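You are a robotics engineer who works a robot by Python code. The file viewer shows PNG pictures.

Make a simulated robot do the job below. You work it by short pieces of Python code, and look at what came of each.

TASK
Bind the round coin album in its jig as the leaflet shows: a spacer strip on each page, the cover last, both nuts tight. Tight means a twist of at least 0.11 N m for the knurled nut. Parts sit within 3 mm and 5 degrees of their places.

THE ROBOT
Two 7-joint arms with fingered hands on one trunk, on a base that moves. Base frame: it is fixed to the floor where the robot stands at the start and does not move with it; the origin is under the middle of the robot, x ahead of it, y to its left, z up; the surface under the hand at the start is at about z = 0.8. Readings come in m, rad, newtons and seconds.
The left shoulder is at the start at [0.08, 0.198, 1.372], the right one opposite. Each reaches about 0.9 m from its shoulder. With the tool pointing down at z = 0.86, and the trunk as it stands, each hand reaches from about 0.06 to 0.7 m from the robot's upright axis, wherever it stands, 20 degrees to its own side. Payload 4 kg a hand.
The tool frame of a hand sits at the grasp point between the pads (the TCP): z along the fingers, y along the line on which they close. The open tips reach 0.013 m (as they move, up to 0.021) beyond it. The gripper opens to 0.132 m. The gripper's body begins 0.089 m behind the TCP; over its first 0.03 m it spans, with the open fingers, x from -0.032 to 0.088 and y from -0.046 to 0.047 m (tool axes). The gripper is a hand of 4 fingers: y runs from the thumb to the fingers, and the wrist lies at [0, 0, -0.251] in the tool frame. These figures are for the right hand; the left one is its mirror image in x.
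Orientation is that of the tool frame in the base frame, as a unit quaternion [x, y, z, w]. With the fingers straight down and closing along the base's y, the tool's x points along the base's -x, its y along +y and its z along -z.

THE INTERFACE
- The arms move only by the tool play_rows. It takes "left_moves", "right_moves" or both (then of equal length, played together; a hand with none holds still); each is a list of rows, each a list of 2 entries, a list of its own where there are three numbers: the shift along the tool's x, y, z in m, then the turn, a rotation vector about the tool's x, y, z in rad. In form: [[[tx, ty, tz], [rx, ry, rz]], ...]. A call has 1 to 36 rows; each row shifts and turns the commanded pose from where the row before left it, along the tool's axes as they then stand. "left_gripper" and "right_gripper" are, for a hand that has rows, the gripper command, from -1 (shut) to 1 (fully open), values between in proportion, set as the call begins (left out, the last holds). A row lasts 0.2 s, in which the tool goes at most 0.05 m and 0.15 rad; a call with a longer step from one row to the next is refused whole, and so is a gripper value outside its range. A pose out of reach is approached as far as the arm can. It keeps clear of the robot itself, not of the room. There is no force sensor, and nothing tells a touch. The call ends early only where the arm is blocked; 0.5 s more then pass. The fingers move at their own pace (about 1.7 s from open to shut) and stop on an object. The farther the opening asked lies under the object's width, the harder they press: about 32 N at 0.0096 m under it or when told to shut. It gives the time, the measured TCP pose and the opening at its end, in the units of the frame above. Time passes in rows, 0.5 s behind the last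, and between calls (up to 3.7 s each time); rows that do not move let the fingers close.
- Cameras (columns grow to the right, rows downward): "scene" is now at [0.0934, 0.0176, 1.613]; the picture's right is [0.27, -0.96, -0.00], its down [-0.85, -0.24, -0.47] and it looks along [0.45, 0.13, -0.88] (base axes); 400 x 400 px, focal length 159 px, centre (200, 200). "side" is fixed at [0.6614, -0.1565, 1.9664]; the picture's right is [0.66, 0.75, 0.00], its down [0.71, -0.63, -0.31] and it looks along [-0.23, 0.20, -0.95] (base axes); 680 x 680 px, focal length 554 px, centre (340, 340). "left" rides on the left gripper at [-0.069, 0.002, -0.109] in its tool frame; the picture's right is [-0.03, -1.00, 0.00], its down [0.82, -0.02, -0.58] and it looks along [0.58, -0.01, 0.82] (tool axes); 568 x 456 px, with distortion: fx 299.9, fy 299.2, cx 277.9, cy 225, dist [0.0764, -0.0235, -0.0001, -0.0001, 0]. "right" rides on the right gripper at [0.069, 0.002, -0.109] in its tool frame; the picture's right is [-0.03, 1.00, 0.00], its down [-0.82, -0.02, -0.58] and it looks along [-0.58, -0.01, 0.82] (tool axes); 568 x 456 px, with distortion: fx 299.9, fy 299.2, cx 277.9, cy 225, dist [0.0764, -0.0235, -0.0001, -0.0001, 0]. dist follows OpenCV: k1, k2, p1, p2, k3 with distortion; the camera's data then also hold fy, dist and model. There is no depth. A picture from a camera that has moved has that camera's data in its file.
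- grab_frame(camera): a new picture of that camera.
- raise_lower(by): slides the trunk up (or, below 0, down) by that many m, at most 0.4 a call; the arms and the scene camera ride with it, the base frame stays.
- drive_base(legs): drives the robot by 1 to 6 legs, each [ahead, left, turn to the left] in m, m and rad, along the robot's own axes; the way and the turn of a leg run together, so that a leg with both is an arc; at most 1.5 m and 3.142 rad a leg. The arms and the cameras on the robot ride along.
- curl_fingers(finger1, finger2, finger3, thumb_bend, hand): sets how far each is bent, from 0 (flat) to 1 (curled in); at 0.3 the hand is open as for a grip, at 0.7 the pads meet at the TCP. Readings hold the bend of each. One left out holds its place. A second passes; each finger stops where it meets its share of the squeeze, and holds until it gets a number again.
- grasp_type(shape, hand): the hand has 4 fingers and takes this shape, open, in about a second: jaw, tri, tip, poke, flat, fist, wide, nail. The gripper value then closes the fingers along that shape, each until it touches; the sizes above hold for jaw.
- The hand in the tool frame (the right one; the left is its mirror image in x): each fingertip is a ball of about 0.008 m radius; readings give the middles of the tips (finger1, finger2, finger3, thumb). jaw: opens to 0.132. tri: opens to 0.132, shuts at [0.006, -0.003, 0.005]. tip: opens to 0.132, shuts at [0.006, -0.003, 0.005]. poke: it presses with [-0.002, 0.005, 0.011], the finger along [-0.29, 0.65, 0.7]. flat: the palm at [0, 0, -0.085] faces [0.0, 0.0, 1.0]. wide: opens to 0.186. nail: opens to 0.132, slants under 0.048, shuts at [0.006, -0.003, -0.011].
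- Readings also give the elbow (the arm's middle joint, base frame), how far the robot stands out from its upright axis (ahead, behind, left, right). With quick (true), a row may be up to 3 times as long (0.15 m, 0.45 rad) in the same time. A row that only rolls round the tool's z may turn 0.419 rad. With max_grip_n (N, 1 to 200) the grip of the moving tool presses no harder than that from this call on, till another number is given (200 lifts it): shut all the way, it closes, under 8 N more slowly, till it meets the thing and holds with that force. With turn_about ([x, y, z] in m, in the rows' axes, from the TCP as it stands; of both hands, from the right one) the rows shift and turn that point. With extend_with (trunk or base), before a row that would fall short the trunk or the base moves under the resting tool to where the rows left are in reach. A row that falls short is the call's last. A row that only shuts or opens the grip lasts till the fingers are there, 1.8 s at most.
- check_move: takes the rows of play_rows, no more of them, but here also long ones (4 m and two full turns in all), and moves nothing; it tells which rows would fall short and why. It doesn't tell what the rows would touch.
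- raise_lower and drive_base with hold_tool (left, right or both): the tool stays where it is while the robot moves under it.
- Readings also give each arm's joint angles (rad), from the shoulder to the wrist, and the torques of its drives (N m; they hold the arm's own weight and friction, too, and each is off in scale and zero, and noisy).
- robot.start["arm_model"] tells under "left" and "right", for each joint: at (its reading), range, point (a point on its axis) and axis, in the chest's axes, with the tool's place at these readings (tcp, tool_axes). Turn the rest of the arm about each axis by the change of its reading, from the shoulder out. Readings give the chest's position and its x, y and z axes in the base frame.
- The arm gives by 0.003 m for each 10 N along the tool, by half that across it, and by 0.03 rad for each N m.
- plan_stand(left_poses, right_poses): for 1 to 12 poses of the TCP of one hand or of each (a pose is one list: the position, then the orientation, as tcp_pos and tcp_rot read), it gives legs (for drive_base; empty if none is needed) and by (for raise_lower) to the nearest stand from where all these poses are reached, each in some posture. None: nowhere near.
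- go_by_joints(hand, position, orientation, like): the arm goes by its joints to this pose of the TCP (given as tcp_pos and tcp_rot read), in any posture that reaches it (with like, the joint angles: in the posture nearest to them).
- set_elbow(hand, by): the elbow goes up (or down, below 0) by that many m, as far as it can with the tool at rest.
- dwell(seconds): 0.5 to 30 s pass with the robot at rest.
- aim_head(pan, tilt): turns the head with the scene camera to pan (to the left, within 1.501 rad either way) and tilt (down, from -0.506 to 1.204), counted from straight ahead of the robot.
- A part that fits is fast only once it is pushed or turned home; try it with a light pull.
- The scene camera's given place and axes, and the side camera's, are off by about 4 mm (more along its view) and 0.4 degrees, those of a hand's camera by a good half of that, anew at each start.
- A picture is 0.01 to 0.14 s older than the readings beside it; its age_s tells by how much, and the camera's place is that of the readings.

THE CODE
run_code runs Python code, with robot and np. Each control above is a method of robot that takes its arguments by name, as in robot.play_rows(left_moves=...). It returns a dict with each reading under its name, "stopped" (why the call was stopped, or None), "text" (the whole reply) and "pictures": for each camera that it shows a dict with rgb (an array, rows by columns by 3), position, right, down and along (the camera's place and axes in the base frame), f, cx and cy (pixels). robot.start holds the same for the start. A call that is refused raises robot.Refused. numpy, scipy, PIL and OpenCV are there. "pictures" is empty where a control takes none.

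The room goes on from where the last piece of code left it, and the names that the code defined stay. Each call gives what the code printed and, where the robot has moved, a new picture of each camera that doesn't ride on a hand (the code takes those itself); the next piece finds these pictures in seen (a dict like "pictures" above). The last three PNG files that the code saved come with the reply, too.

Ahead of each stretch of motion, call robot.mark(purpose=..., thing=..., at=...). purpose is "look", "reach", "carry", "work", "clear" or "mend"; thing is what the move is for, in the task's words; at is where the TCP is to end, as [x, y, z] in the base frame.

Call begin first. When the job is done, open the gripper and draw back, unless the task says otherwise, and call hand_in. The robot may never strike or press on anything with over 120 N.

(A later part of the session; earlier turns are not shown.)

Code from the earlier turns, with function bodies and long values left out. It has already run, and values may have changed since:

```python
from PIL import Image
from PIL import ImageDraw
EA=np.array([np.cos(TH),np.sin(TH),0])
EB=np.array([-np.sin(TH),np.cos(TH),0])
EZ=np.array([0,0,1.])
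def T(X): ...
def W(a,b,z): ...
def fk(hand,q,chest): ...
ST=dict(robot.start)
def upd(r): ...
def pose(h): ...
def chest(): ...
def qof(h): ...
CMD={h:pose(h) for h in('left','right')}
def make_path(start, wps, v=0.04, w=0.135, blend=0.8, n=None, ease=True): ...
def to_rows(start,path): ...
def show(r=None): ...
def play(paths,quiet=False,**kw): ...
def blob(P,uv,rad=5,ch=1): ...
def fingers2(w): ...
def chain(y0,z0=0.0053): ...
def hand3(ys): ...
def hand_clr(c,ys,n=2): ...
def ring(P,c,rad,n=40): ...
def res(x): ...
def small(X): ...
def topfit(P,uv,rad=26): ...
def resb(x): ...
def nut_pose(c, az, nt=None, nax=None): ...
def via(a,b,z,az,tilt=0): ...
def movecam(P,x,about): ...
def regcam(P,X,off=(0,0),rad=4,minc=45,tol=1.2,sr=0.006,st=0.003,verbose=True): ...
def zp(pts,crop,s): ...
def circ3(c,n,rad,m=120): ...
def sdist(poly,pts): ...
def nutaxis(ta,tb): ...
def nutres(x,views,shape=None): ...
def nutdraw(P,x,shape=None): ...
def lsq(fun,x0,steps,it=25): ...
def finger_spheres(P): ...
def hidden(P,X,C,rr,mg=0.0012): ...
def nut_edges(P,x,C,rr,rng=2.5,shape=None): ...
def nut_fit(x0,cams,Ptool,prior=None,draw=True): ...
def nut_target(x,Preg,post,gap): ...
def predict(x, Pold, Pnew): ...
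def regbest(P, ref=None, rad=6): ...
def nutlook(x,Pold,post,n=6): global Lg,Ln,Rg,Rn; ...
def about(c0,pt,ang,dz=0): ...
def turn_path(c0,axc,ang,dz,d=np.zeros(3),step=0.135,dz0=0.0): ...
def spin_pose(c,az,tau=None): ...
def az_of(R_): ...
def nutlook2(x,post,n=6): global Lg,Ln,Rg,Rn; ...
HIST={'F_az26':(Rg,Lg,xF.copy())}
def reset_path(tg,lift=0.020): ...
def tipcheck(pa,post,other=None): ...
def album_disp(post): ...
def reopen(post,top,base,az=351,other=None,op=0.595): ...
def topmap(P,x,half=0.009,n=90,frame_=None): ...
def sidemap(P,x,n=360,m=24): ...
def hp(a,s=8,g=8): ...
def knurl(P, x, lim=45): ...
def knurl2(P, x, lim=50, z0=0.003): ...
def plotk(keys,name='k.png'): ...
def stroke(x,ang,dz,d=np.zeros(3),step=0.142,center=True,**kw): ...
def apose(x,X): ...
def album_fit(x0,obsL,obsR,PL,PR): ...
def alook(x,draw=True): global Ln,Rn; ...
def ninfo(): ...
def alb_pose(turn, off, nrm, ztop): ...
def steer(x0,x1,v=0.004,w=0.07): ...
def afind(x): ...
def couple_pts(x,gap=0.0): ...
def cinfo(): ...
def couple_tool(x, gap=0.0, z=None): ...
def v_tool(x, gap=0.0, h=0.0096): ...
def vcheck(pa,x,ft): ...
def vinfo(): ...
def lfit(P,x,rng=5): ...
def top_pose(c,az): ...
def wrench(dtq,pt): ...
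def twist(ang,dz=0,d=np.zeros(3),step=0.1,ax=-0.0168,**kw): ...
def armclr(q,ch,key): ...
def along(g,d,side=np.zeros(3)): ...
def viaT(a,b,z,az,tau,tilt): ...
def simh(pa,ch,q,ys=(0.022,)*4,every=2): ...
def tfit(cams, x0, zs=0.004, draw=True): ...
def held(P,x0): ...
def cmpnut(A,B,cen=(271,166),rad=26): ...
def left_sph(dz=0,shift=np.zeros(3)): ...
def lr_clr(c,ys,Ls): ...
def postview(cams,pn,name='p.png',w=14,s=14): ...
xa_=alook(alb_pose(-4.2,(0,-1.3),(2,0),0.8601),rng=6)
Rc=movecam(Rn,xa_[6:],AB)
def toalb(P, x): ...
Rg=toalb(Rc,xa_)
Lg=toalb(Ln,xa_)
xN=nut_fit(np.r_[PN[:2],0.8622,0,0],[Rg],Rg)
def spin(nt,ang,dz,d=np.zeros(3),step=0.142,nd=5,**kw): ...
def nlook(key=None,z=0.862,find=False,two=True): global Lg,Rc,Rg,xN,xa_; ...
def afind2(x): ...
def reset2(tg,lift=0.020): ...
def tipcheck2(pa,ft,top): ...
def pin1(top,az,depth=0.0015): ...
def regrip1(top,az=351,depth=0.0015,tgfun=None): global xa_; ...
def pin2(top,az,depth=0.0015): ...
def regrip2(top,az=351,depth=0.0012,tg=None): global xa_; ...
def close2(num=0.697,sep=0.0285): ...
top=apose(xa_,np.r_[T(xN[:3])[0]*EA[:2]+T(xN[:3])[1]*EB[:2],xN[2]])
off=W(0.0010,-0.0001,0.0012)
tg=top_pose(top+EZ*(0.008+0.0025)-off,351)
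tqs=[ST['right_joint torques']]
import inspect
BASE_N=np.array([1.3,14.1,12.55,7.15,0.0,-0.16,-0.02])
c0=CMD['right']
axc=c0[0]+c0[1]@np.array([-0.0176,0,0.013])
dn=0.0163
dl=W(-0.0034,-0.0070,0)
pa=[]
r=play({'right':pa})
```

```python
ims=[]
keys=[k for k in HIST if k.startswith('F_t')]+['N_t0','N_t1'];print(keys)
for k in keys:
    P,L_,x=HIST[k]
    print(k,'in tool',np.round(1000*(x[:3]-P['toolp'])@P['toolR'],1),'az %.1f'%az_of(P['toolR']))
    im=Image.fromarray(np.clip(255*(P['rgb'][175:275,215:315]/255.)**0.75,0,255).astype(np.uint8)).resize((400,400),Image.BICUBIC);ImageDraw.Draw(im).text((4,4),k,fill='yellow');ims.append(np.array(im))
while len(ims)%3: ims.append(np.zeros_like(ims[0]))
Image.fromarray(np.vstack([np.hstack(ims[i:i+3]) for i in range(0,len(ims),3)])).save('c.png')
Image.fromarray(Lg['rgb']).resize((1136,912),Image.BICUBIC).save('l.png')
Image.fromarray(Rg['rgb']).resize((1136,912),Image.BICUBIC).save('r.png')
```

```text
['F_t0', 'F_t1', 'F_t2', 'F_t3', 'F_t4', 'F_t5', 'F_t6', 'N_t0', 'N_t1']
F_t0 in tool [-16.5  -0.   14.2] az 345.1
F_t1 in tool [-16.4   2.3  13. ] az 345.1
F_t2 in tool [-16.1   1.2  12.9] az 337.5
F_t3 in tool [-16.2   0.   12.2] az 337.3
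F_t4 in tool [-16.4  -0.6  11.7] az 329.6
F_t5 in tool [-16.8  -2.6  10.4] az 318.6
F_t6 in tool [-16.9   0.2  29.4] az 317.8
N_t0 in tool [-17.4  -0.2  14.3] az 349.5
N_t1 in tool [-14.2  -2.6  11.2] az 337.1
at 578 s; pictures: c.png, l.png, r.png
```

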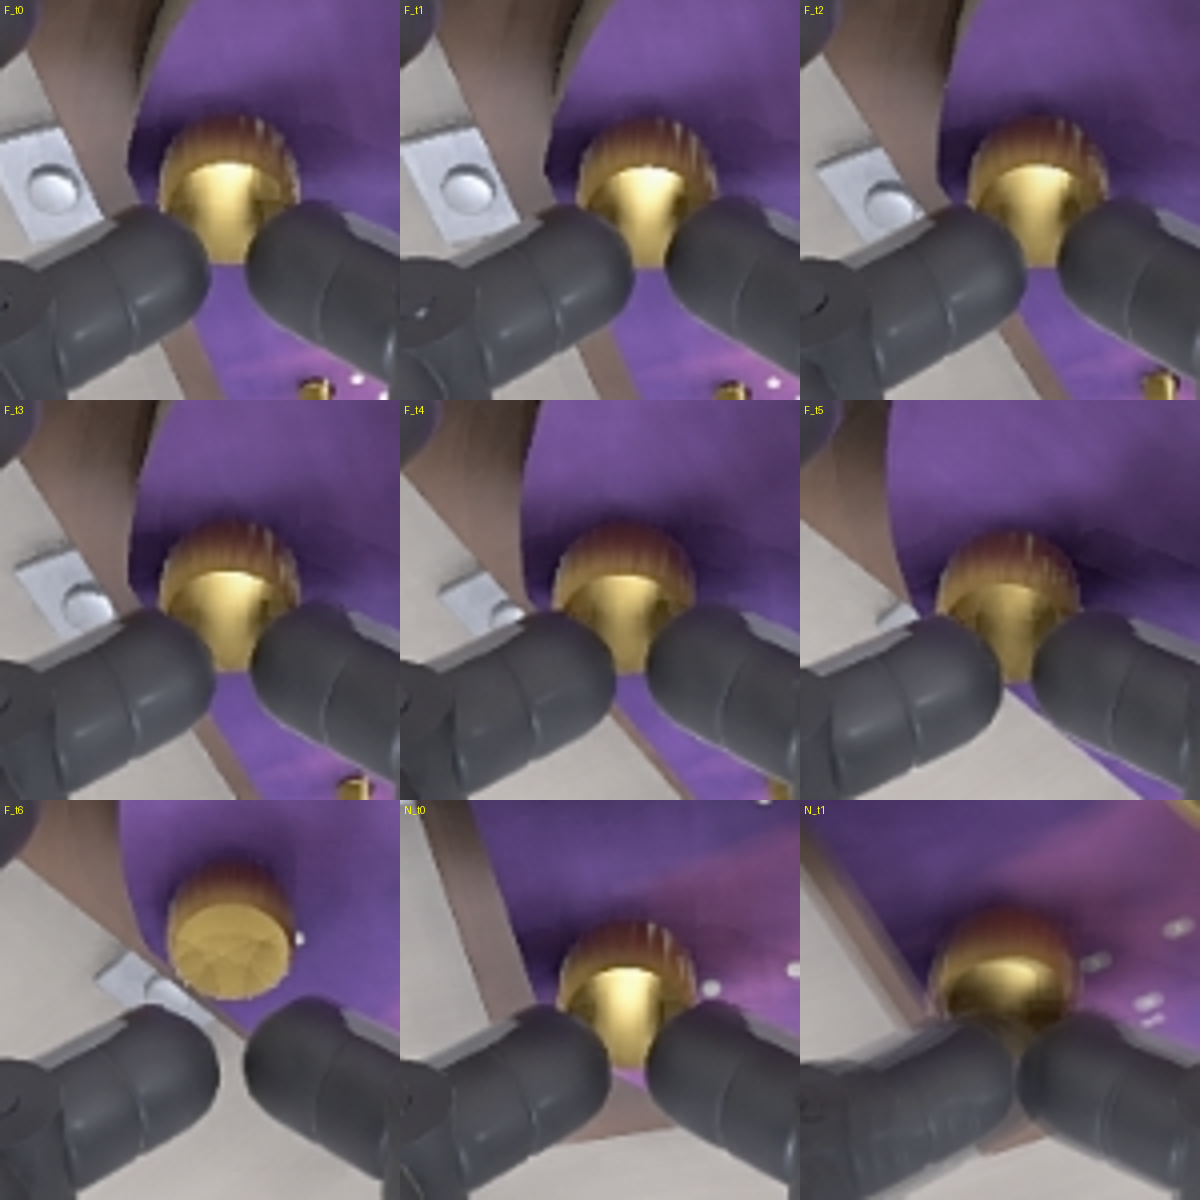

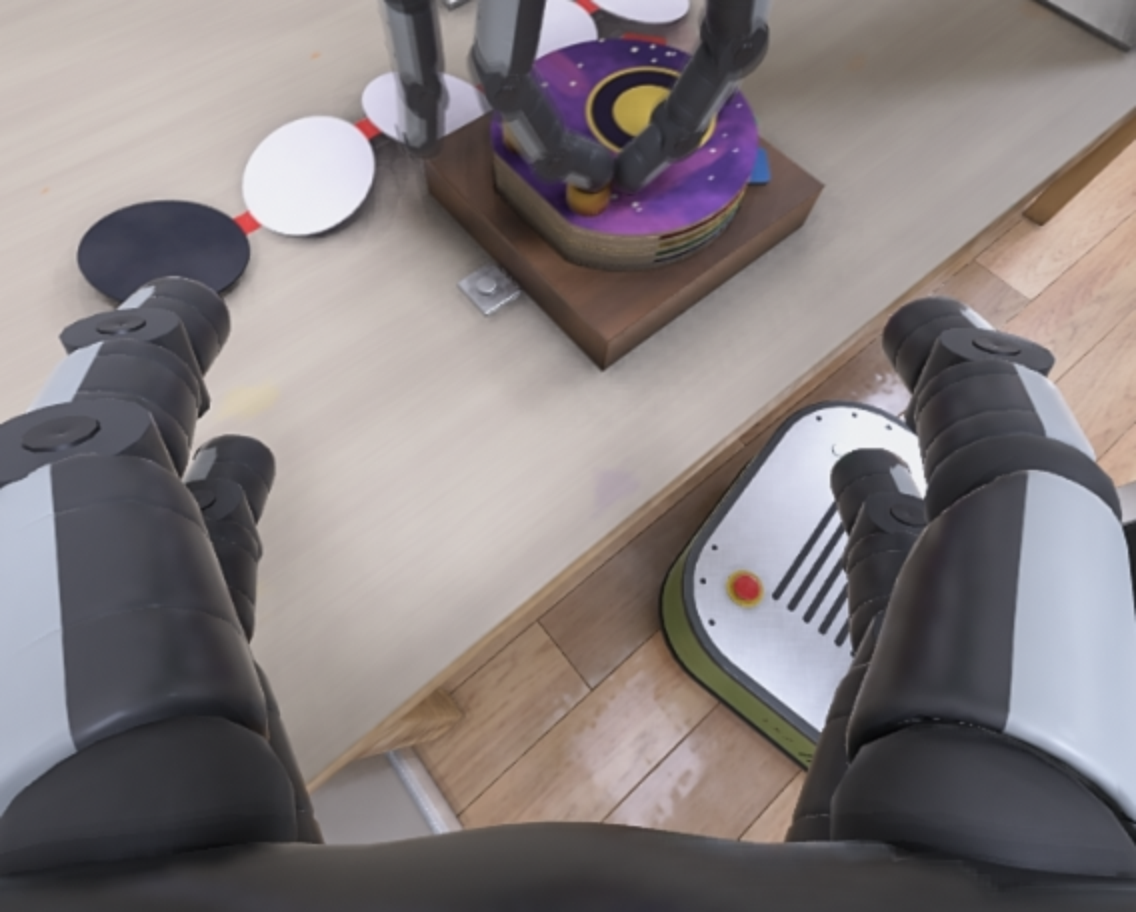

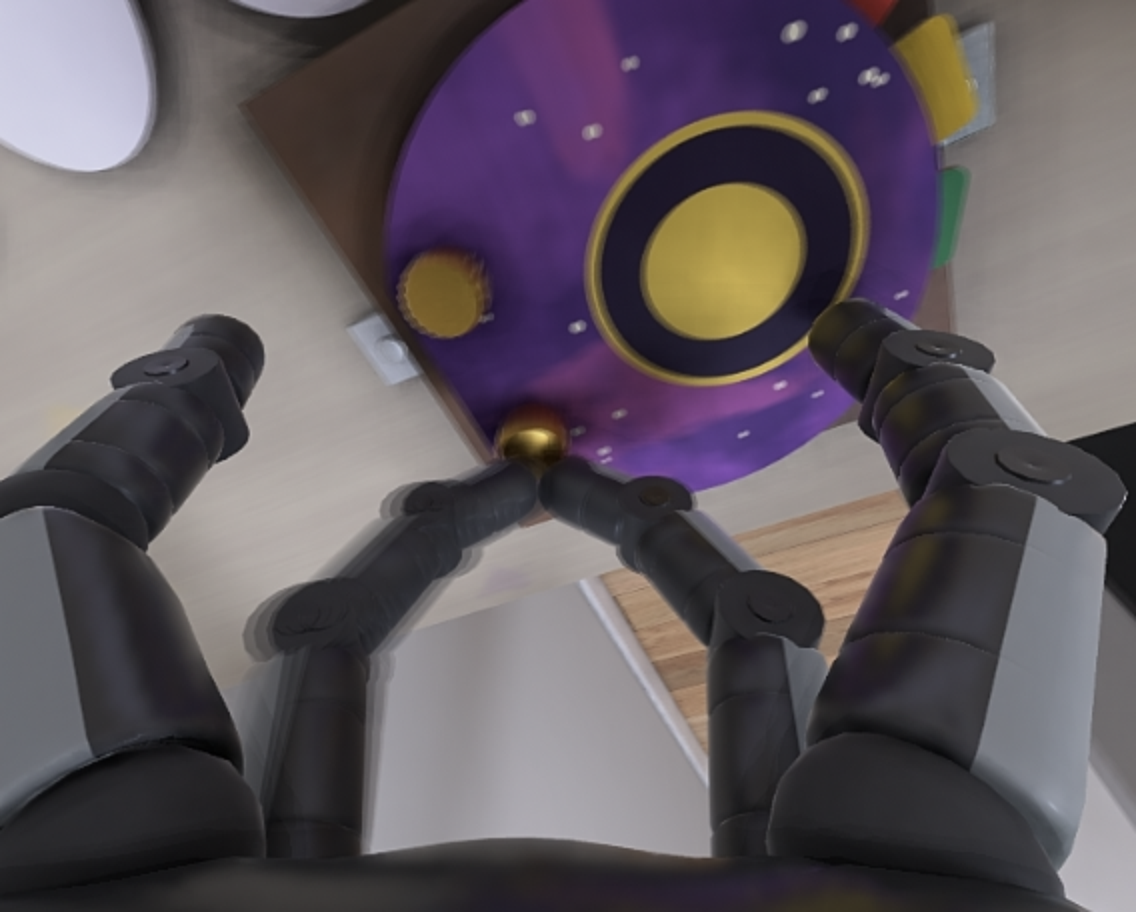

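```python
fr=[]
for i in range(4):
    r=upd(robot.grab_frame(camera='right'));P=r['pictures']['right']
    print(ST['time'],ST['right_tcp_pos'],ST['right_fingertips'][1:3],ST['right_joint torques'],ST['right_bend'])
    fr.append(np.array(Image.fromarray(np.clip(255*(P['rgb'][175:275,215:315]/255.)**0.75,0,255).astype(np.uint8)).resize((400,400),Image.BICUBIC)))
Image.fromarray(np.hstack(fr)).save('c.png')
nlook('N_t1',z=0.8604)
w_=wrench(np.array(ST['right_joint torques'])-BASE_N,xN[:3]);print(ST['right_joint torques'],ST['right_bend'])
```

```text
576.2 [0.0802, 0.3576, 0.8717] [[-0.018, 0.0072, 0.0034], [-0.018, -0.0073, 0.0027]] [0.41, 4.4, 2.51, 0.9, -0.11, 0.21, -0.02] [0.36, 0.71, 0.71, 0.39]
576.2 [0.0802, 0.3576, 0.8717] [[-0.018, 0.0072, 0.0034], [-0.018, -0.0073, 0.0027]] [0.41, 4.4, 2.51, 0.9, -0.11, 0.21, -0.02] [0.36, 0.71, 0.71, 0.39]
576.2 [0.0802, 0.3576, 0.8717] [[-0.018, 0.0072, 0.0034], [-0.018, -0.0073, 0.0027]] [0.41, 4.4, 2.51, 0.9, -0.11, 0.21, -0.02] [0.36, 0.71, 0.71, 0.39]
576.2 [0.0802, 0.3576, 0.8717] [[-0.018, 0.0072, 0.0034], [-0.018, -0.0073, 0.0027]] [0.41, 4.4, 2.51, 0.9, -0.11, 0.21, -0.02] [0.36, 0.71, 0.71, 0.39]
dots 10 13 worst 0.81 | turn -0.02 deg normal mrad [-1.3  3.5] centre - nominal mm [ 0.21 -2.22  0.75] | centre in tool [0.0213 0.0229 0.0181] tq [0.41, 4.4, 2.51, 0.9, -0.11, 0.21, -0.02] w 0.1144
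top [0.2657 0.2499 0.8602] tilt [-1.6 -0.4] n [(17, 6), (0, 19)] rms 0.19 in tool [-0.0145 -0.0054  0.0078] [-0.036 -0.001 -0.999]
az 337.0 post moved [ 0.2 -2.2  0.6] real-CMD [0.1 0.9 8.7] tips [[18.4, 64.1, 5.5], [-18.0, 7.2, 3.4], [-18.0, -7.3, 2.7], [18.6, -65.0, 5.0]]
hand presses with (a,b,z) N [  0.1   3.6 -22.5] twist cw -0.045 resid [-0.19  0.45 -0.23 -0.   -0.01 -0.01  0.  ]
[0.41, 4.4, 2.51, 0.9, -0.11, 0.21, -0.02] [0.36, 0.71, 0.71, 0.39]
at 578 s; pictures: c.png, t.png, z.png
```

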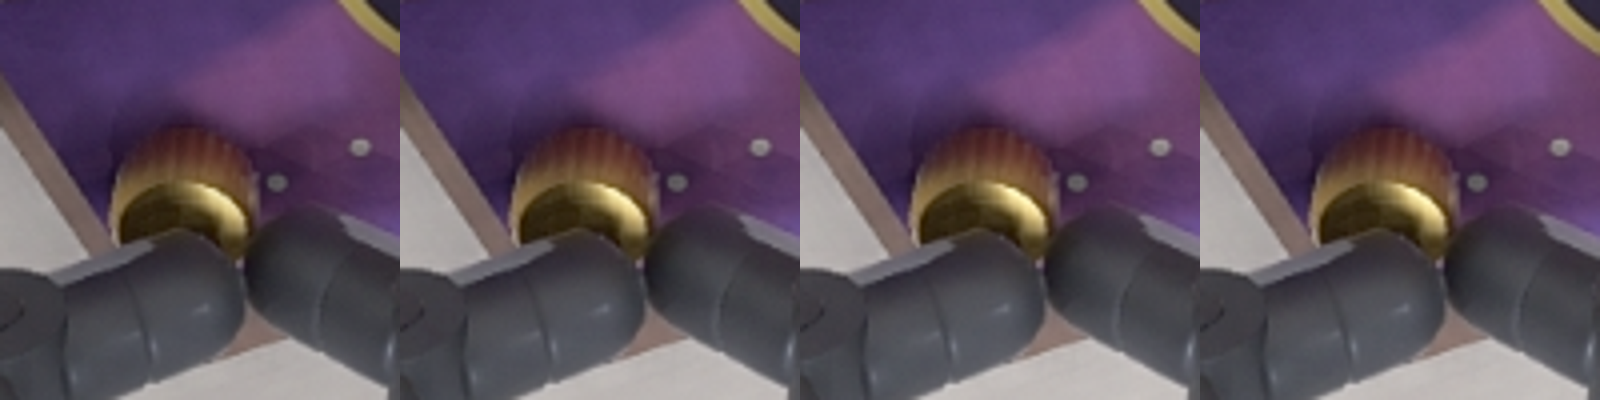

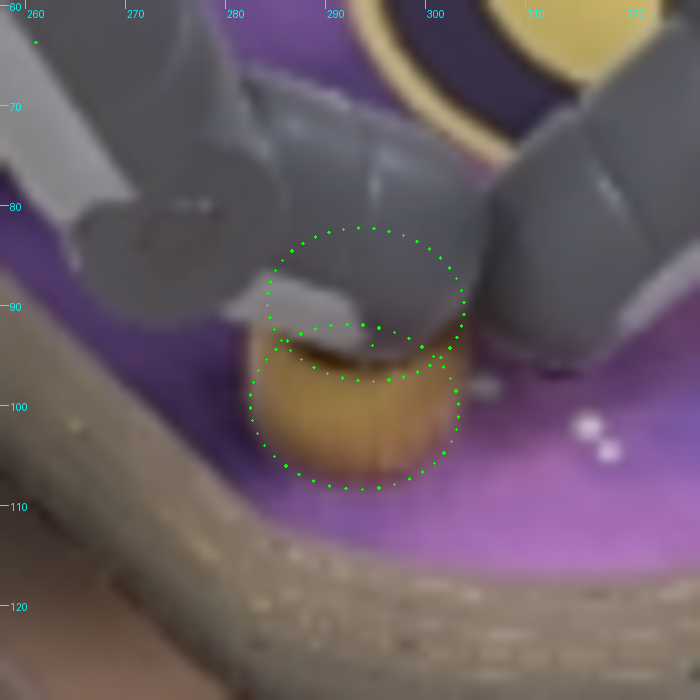

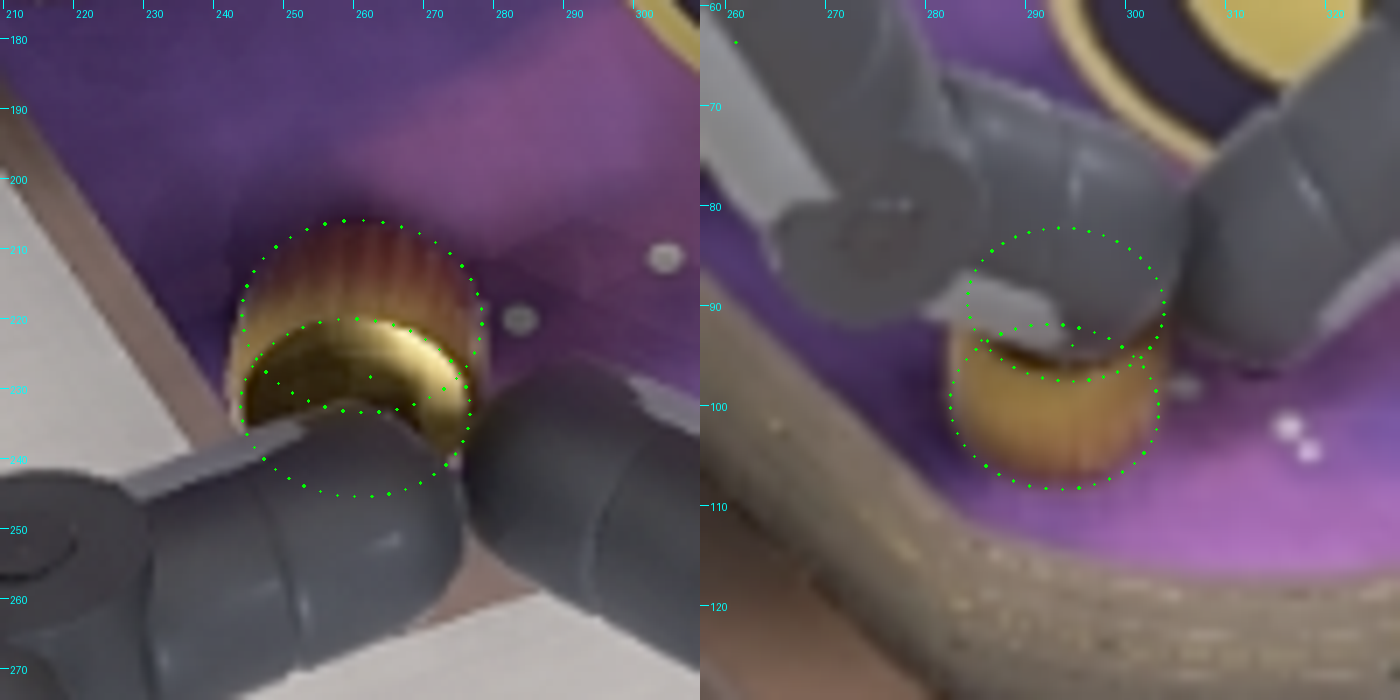

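```python
r=upd(robot.dwell(seconds=0.5));show(r)
print(ST['right_fingertips'],ST['right_bend'],ST['right_joint torques'])
w_=wrench(np.array(ST['right_joint torques'])-BASE_N,xN[:3])
p,R_=pose('right');print('tool x',T(R_[:,0]),'y',T(R_[:,1]),'z',T(R_[:,2]))
print('shoulder',T(fk('right',qof('right'),chest())[2][0]))
```

```text
left tab [0.1656 0.3508 0.9273] err mm [-0.8 -0.1  1.7] mrad [-1. -3. -2.] w 0.1323 q [ 1.34 -0.71  1.53  0.63  2.68  2.88  1.33] clr (0.041, 'wallL', 31)
right tab [0.2792 0.237  0.8666] err mm [2.2 0.9 7. ] mrad [19. -6.  2.] w 0.1144 q [-0.96  0.24  0.84  0.57  0.66 -1.99 -2.49] clr (0.112, 'table', 4)
t 578.6 chest [-0.0433 -0.0586  1.3423]
[[0.0184, 0.0641, 0.0055], [-0.0182, 0.0105, 0.0062], [-0.0184, -0.0042, -0.0004], [0.0186, -0.065, 0.005]] [0.36, 0.68, 0.73, 0.39] [0.83, 7.16, 5.62, 2.44, -0.28, -0.49, -0.02]
hand presses with (a,b,z) N [ -0.2  -0.5 -14. ] twist cw 0.011 resid [-0.45  0.59 -0.03 -0.14 -0.03 -0.01  0.  ]
tool x [ 0.9199 -0.3921 -0.0058] y [-0.3921 -0.9197 -0.0188] z [ 0.0021  0.0196 -0.9998]
shoulder [ 0.0746 -0.2356  1.4427]
at 579 s; pictures: scene, side
```

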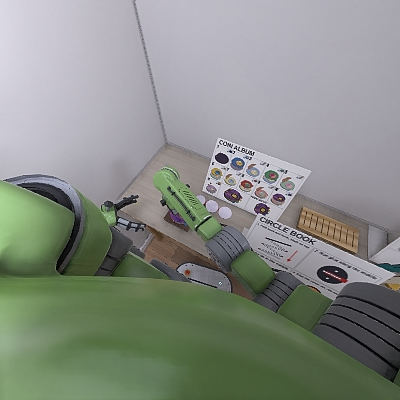

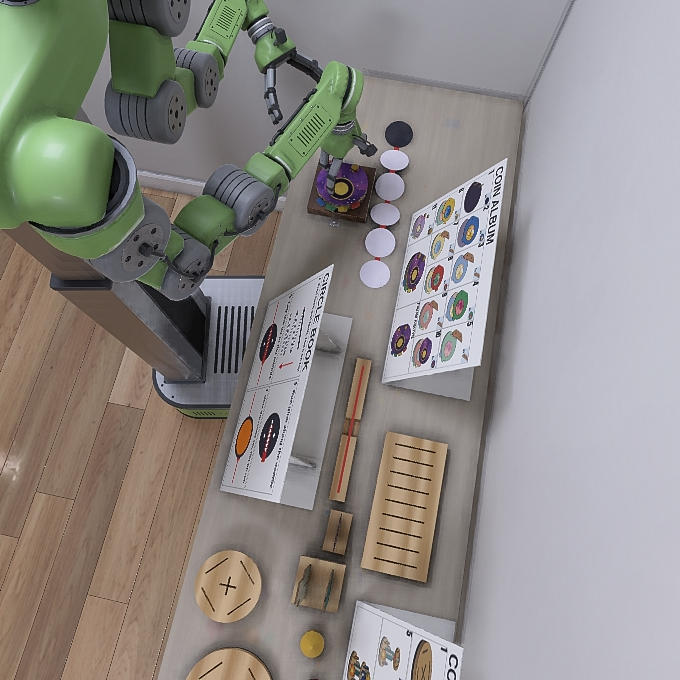

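```python
c0=CMD['right']
pa=[(c0[0]+W(a*1e-3,b*1e-3,z*1e-3),c0[1]) for a,b,z in((1,0.4,4),(2.2,0.9,9),(2.2,1.2,14),(3.0,3.5,17.5),(3.7,5.0,18))]
robot.mark(purpose='mend',thing='second knurled nut',at=[float(v) for v in pa[-1][0]])
r=play({'right':pa})
r=upd(robot.curl_fingers(finger2=0.686,finger3=0.686,hand='right'));show(r)
nlook('N_t2',z=0.8604);print(ST['right_joint torques'],ST['right_bend'])
plotk(['N_t0','N_t1','N_t2'])
```

```text
left tab [0.167  0.35   0.9262] err mm [ 0.6 -0.9  0.6] mrad [-4. -3. -2.] w 0.1323 q [ 1.34 -0.71  1.54  0.64  2.68  2.88  1.33] clr (0.041, 'wallL', 31)
right tab [0.2818 0.2412 0.876 ] err mm [ 1.   0.1 -1.6] mrad [8. 3. 4.] w 0.1144 q [-0.96  0.25  0.85  0.56  0.67 -2.03 -2.47] clr (0.121, 'table', 4)
t 580.3 chest [-0.0423 -0.0579  1.3423]
left tab [0.167 0.35  0.926] err mm [ 0.6 -0.9  0.4] mrad [-1. -3. -2.] w 0.1323 q [ 1.34 -0.71  1.54  0.64  2.68  2.88  1.33] clr (0.041, 'wallL', 31)
right tab [0.2821 0.2412 0.8758] err mm [ 1.4  0.1 -1.8] mrad [8. 3. 4.] w 0.1144 q [-0.96  0.25  0.85  0.56  0.67 -2.03 -2.47] clr (0.12, 'table', 4)
t 581.2 chest [-0.0422 -0.0578  1.3423]
dots 14 15 worst 0.83 | turn -1.50 deg normal mrad [ 4.7 -1.8] centre - nominal mm [ 0.58 -0.1   1.36] | centre in tool [0.019  0.026  0.0276] tq [1.07, 13.98, 12.66, 6.95, 0.0, -0.1, -0.03] w 0.1144
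top [0.2655 0.2499 0.8601] tilt [-0.5  0.8] n [(22, 10), (19, 19)] rms 0.31 in tool [-0.0161 -0.0028  0.0163] [-0.01  -0.015 -1.   ]
az 336.8 post moved [1.6 0.5 1.5] real-CMD [0.1 0.3 0.3] tips [[18.4, 64.1, 5.5], [-18.0, 11.3, 6.2], [-18.3, -10.9, 6.6], [18.6, -65.0, 5.0]]
[1.07, 13.98, 12.66, 6.95, 0.0, -0.1, -0.03] [0.36, 0.68, 0.68, 0.39]
at 581 s; pictures: scene, side, t.png, z.png, k.png
```

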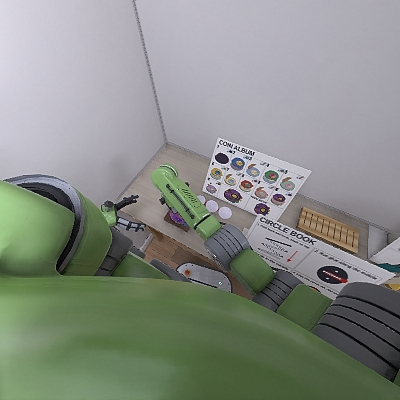

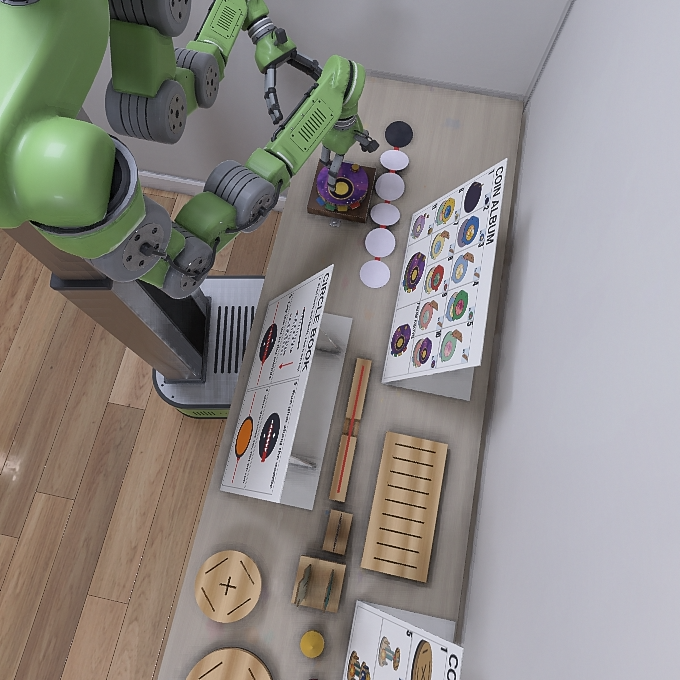

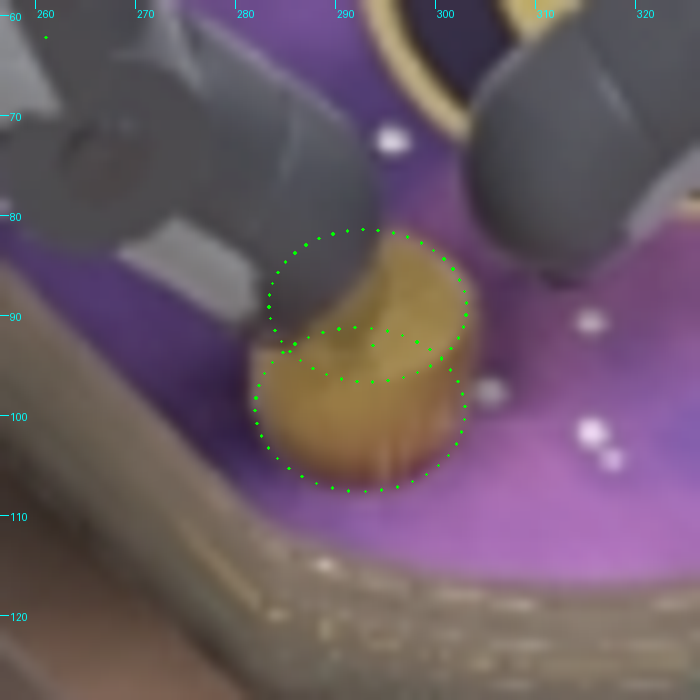

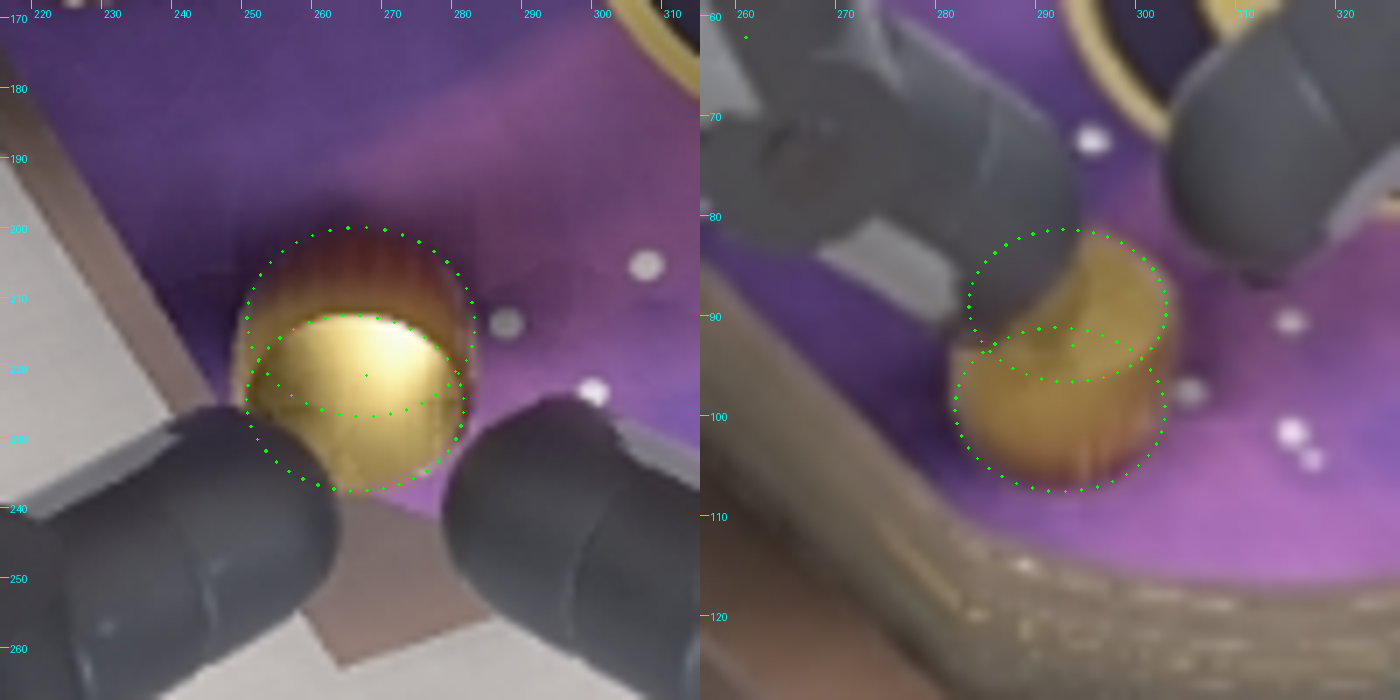

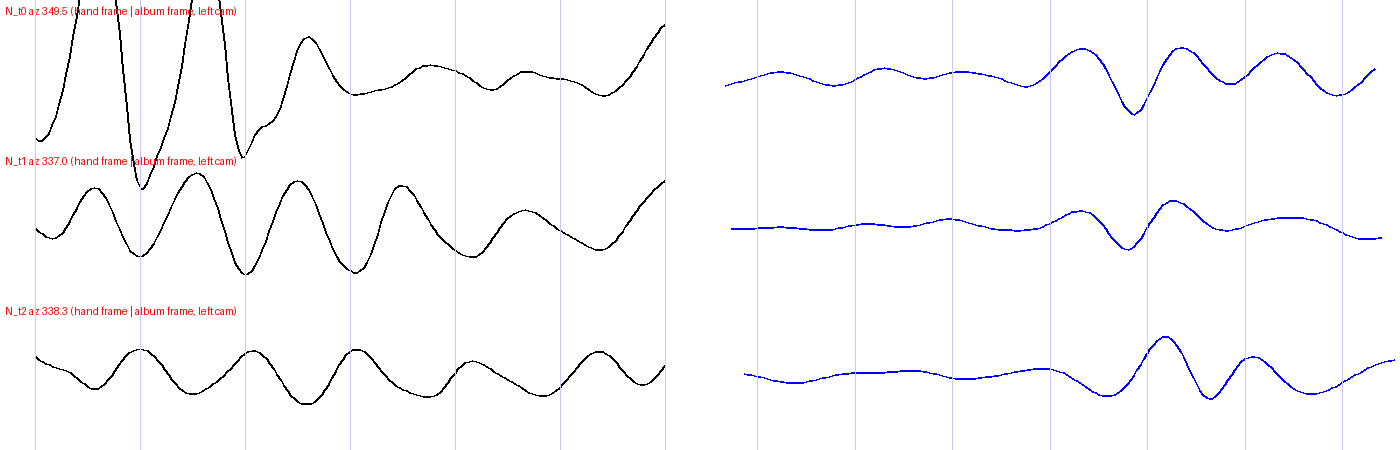

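```python
c0=CMD['right'];d=c0[1]@np.array([0.0014,-0.0030,0.0008])
pa=[(c0[0]+d*s,c0[1]) for s in(0.6,1.0)]
robot.mark(purpose='reach',thing='second knurled nut',at=[float(v) for v in pa[-1][0]])
r=play({'right':pa})
nlook('N_t3',z=0.8603);print(ST['right_joint torques'],ST['right_bend'])
```

```text
left tab [0.1671 0.3501 0.9259] err mm [ 0.6 -0.8  0.3] mrad [-1. -3. -2.] w 0.1323 q [ 1.34 -0.71  1.54  0.64  2.68  2.88  1.33] clr (0.041, 'wallL', 31)
right tab [0.285  0.243  0.8752] err mm [ 1.8 -0.3 -1.6] mrad [6. 3. 4.] w 0.1144 q [-0.96  0.27  0.84  0.55  0.67 -2.02 -2.48] clr (0.12, 'table', 4)
t 582.0 chest [-0.0422 -0.0577  1.3423]
dots 14 14 worst 0.68 | turn -1.51 deg normal mrad [ 5.7 -1.4] centre - nominal mm [0.48 0.05 1.45] | centre in tool [0.0182 0.0289 0.0271] tq [1.07, 14.27, 12.26, 6.68, 0.01, -0.1, -0.05] w 0.1144
top [0.2655 0.25   0.8602] tilt [-0.5 -0. ] n [(21, 12), (15, 21)] rms 0.28 in tool [-0.017   0.      0.0157] [-0.005 -0.001 -1.   ]
az 336.8 post moved [1.6 0.6 1.6] real-CMD [-0.5  0.6  0.7] tips [[18.4, 64.1, 5.5], [-18.0, 11.3, 6.2], [-18.3, -10.9, 6.6], [18.6, -65.0, 5.0]]
[1.07, 14.27, 12.26, 6.68, 0.01, -0.1, -0.05] [0.36, 0.68, 0.68, 0.39]
at 582 s; pictures: scene, side, t.png, z.png
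```

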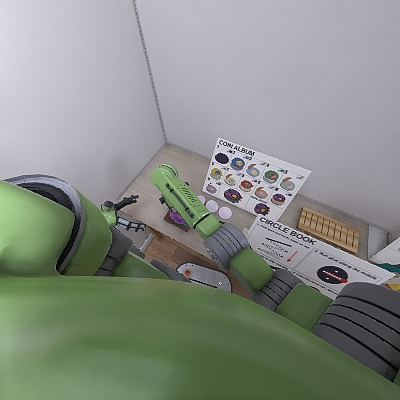

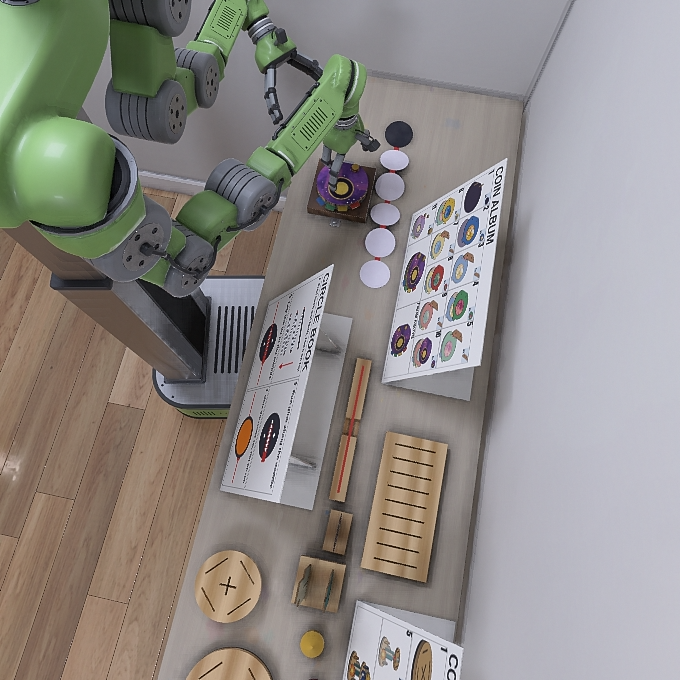

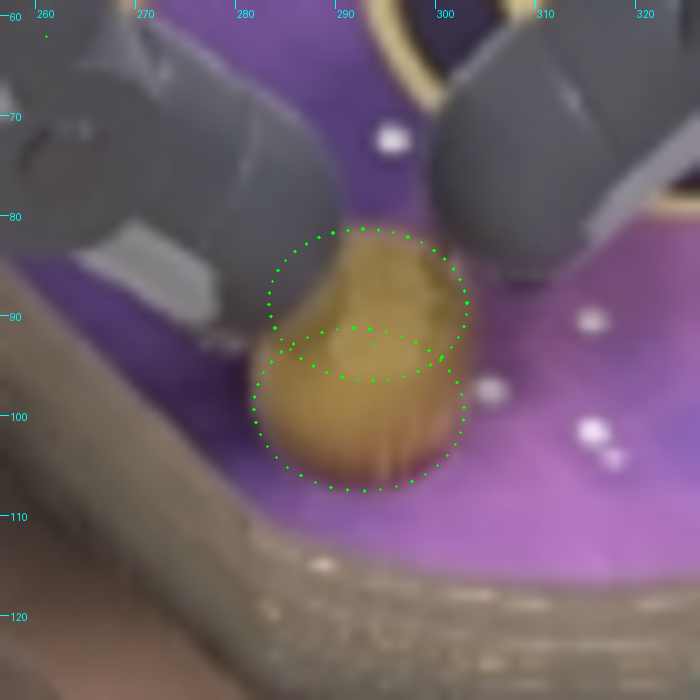

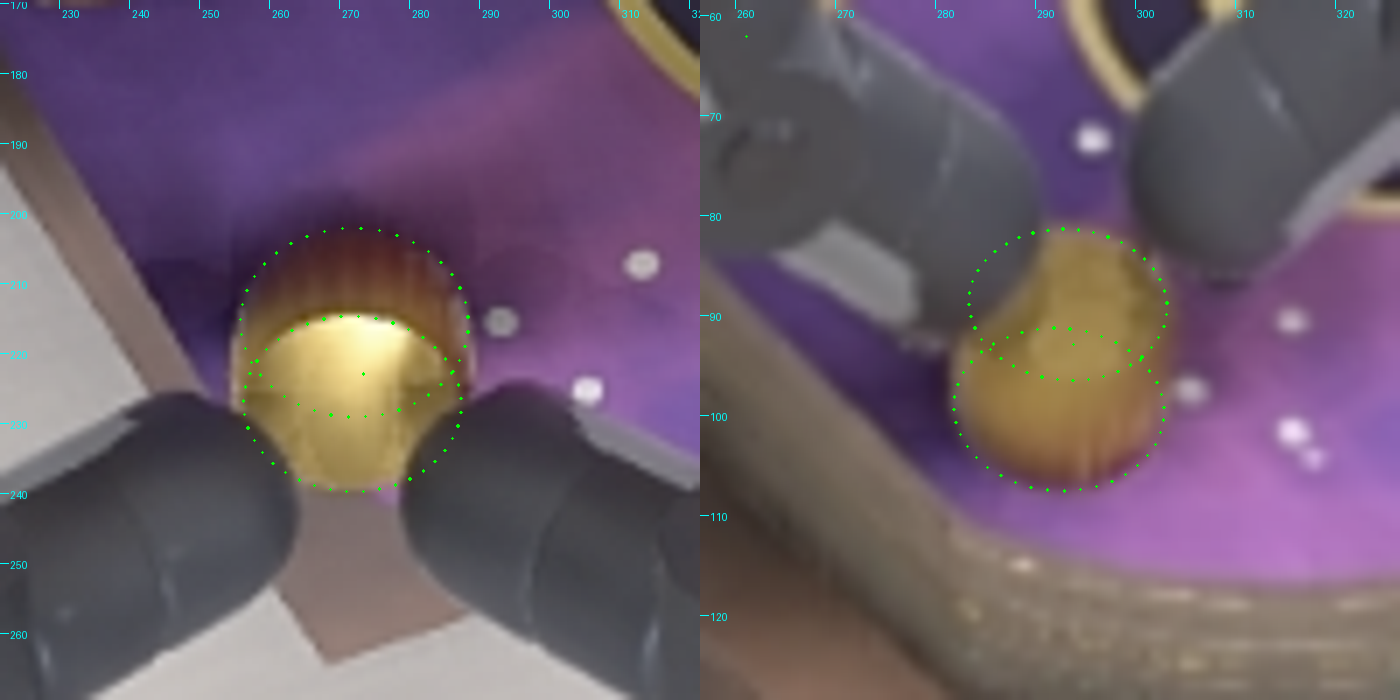

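```python
BASE_N=np.array([1.1,14.1,12.45,6.9,0.0,-0.1,-0.025])
C_N0=(CMD['right'][0].copy(),CMD['right'][1].copy())
c0=CMD['right']
pa=[(c0[0]+W(a*1e-3,b*1e-3,z*1e-3),c0[1]) for a,b,z in((0,0,-2),(0,-0.2,-4.5),(-0.2,-0.9,-7.5),(-0.4,-1.7,-10.5))]
robot.mark(purpose='work',thing='second knurled nut',at=[float(v) for v in pa[-1][0]])
r=play({'right':pa})
nlook('N_t4',z=0.8603);print(ST['right_joint torques'],ST['right_bend'])
w_=wrench(np.array(ST['right_joint torques'])-BASE_N,xN[:3])
```

```text
left tab [0.1671 0.3503 0.9268] err mm [ 0.7 -0.6  1.2] mrad [ 2. -0. -1.] w 0.1323 q [ 1.34 -0.71  1.53  0.64  2.68  2.88  1.33] clr (0.041, 'wallL', 31)
right tab [0.2848 0.2413 0.8717] err mm [ 2.  -0.3  5.4] mrad [16. -0.  4.] w 0.1144 q [-0.95  0.27  0.82  0.56  0.66 -2.   -2.49] clr (0.115, 'table', 4)
t 583.2 chest [-0.0426 -0.058   1.3416]
dots 13 13 worst 0.54 | turn -2.56 deg normal mrad [1.  2.6] centre - nominal mm [ 0.16 -1.45  0.03] | centre in tool [0.0182 0.0285 0.0227] tq [0.18, 8.56, 7.83, 4.0, -0.06, -0.53, -0.03] w 0.1144
top [0.2654 0.2501 0.8602] tilt [ 0.2 -0.6] n [(19, 7), (15, 18)] rms 0.31 in tool [-0.017  -0.0008  0.0121] [ 0.001 -0.007 -1.   ]
az 336.2 post moved [ 1.9 -0.5 -0.1] real-CMD [-0.2  0.3  5.8] tips [[18.4, 64.1, 5.5], [-18.0, 10.9, 5.1], [-17.8, -10.9, 4.7], [18.6, -65.0, 5.0]]
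[0.18, 8.56, 7.83, 4.0, -0.06, -0.53, -0.03] [0.36, 0.68, 0.68, 0.39]
hand presses with (a,b,z) N [-1.4 -1.8 -8. ] twist cw 0.041 resid [-0.61 -0.32 -0.11  0.19 -0.05 -0.01  0.  ]
at 585 s; pictures: scene, side, t.png, z.png
```

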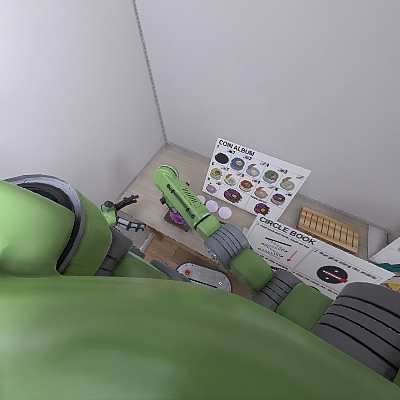

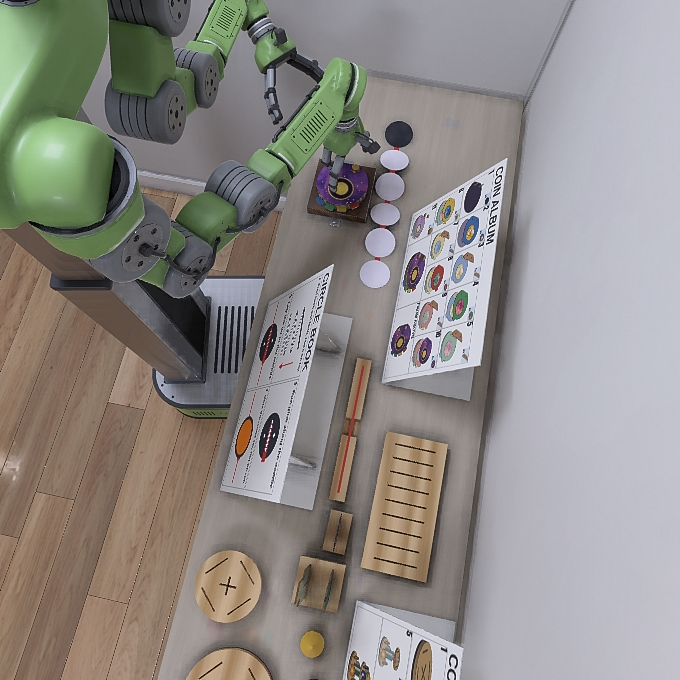

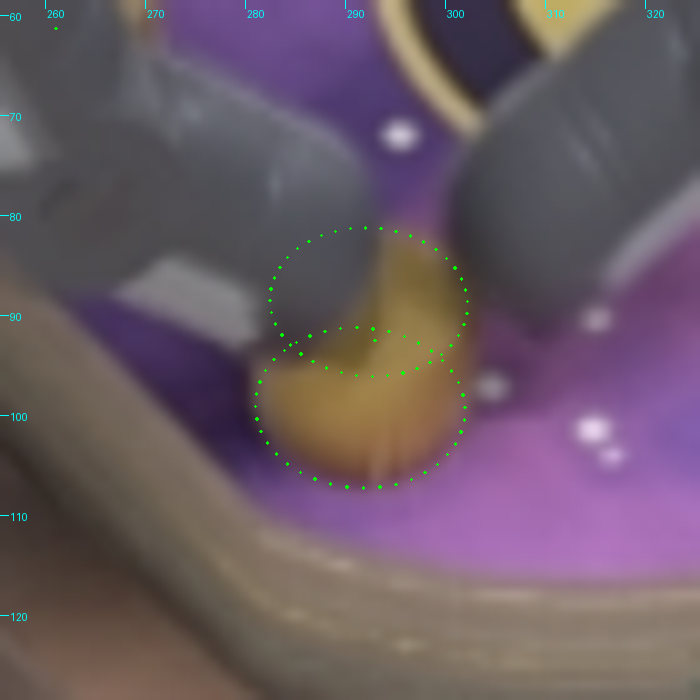

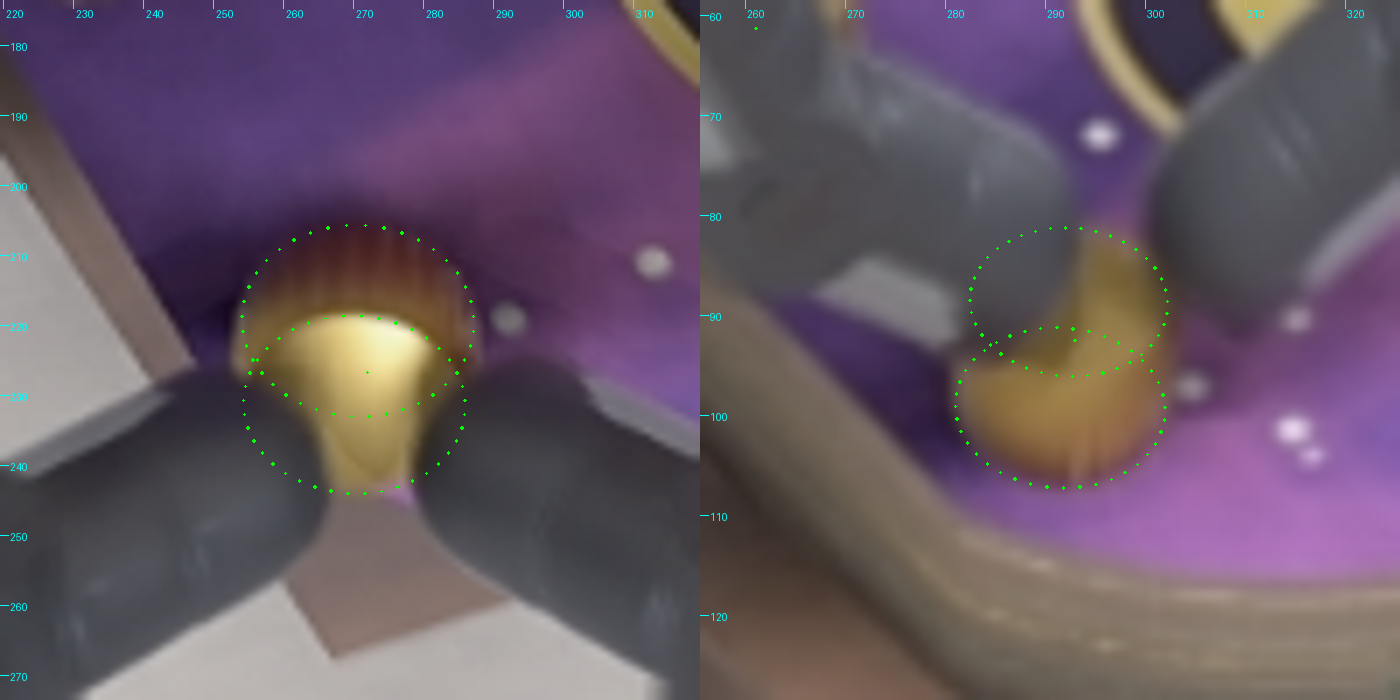

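```python
def strip(keys,name='c.png',box=(215,175,315,275)):
    ims=[]
    for k in keys:
        P,L_,x=HIST[k]
        im=Image.fromarray(np.clip(255*(P['rgb'][box[1]:box[3],box[0]:box[2]]/255.)**0.75,0,255).astype(np.uint8)).resize((400,400),Image.BICUBIC);ImageDraw.Draw(im).text((4,4),k+' %s az %.1f'%(np.round(1000*(x[:3]-P['toolp'])@P['toolR'],1),az_of(P['toolR'])),fill='yellow');ims.append(np.array(im))
    n=min(4,len(ims))
    while len(ims)%n: ims.append(np.zeros_like(ims[0]))
    Image.fromarray(np.vstack([np.hstack(ims[i:i+n]) for i in range(0,len(ims),n)])).save(name)
r=upd(robot.dwell(seconds=0.5));show(r)
nlook('N_t5',z=0.8603);print(ST['right_joint torques'],ST['right_bend'])
w_=wrench(np.array(ST['right_joint torques'])-BASE_N,xN[:3])
strip(['N_t3','N_t4','N_t5','F_t3'])
```

```text
left tab [0.1669 0.3504 0.9269] err mm [ 0.5 -0.5  1.3] mrad [ 2. -0. -1.] w 0.1323 q [ 1.34 -0.71  1.53  0.64  2.68  2.88  1.33] clr (0.041, 'wallL', 31)
right tab [0.2846 0.2419 0.8714] err mm [1.8 0.4 5.1] mrad [14. -2. -0.] w 0.1144 q [-0.95  0.27  0.83  0.56  0.66 -2.   -2.49] clr (0.116, 'table', 4)
t 586.2 chest [-0.0428 -0.0582  1.3415]
dots 12 13 worst 0.57 | turn -3.50 deg normal mrad [2.3 2. ] centre - nominal mm [ 0.3  -1.51  0.  ] | centre in tool [0.0184 0.0286 0.0225] tq [1.11, 9.54, 7.94, 4.3, -0.21, 0.18, -0.02] w 0.1144
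top [0.2651 0.2499 0.8602] tilt [-0.1 -0.5] n [(20, 7), (14, 21)] rms 0.22 in tool [-0.0162 -0.0014  0.0117] [-0.004 -0.007 -1.   ]
az 336.9 post moved [ 2.7 -0.2 -0. ] real-CMD [-0.6  0.3  5.5] tips [[18.4, 64.1, 5.5], [-17.8, 12.7, 6.9], [-17.7, -9.0, 3.4], [18.6, -65.0, 5.0]]
[1.11, 9.54, 7.94, 4.3, -0.21, 0.18, -0.02] [0.36, 0.66, 0.7, 0.39]
hand presses with (a,b,z) N [  0.9   2.2 -10.8] twist cw -0.039 resid [ 0.03 -0.08 -0.13  0.1   0.   -0.    0.  ]
at 586 s; pictures: scene, side, t.png, z.png, c.png
```

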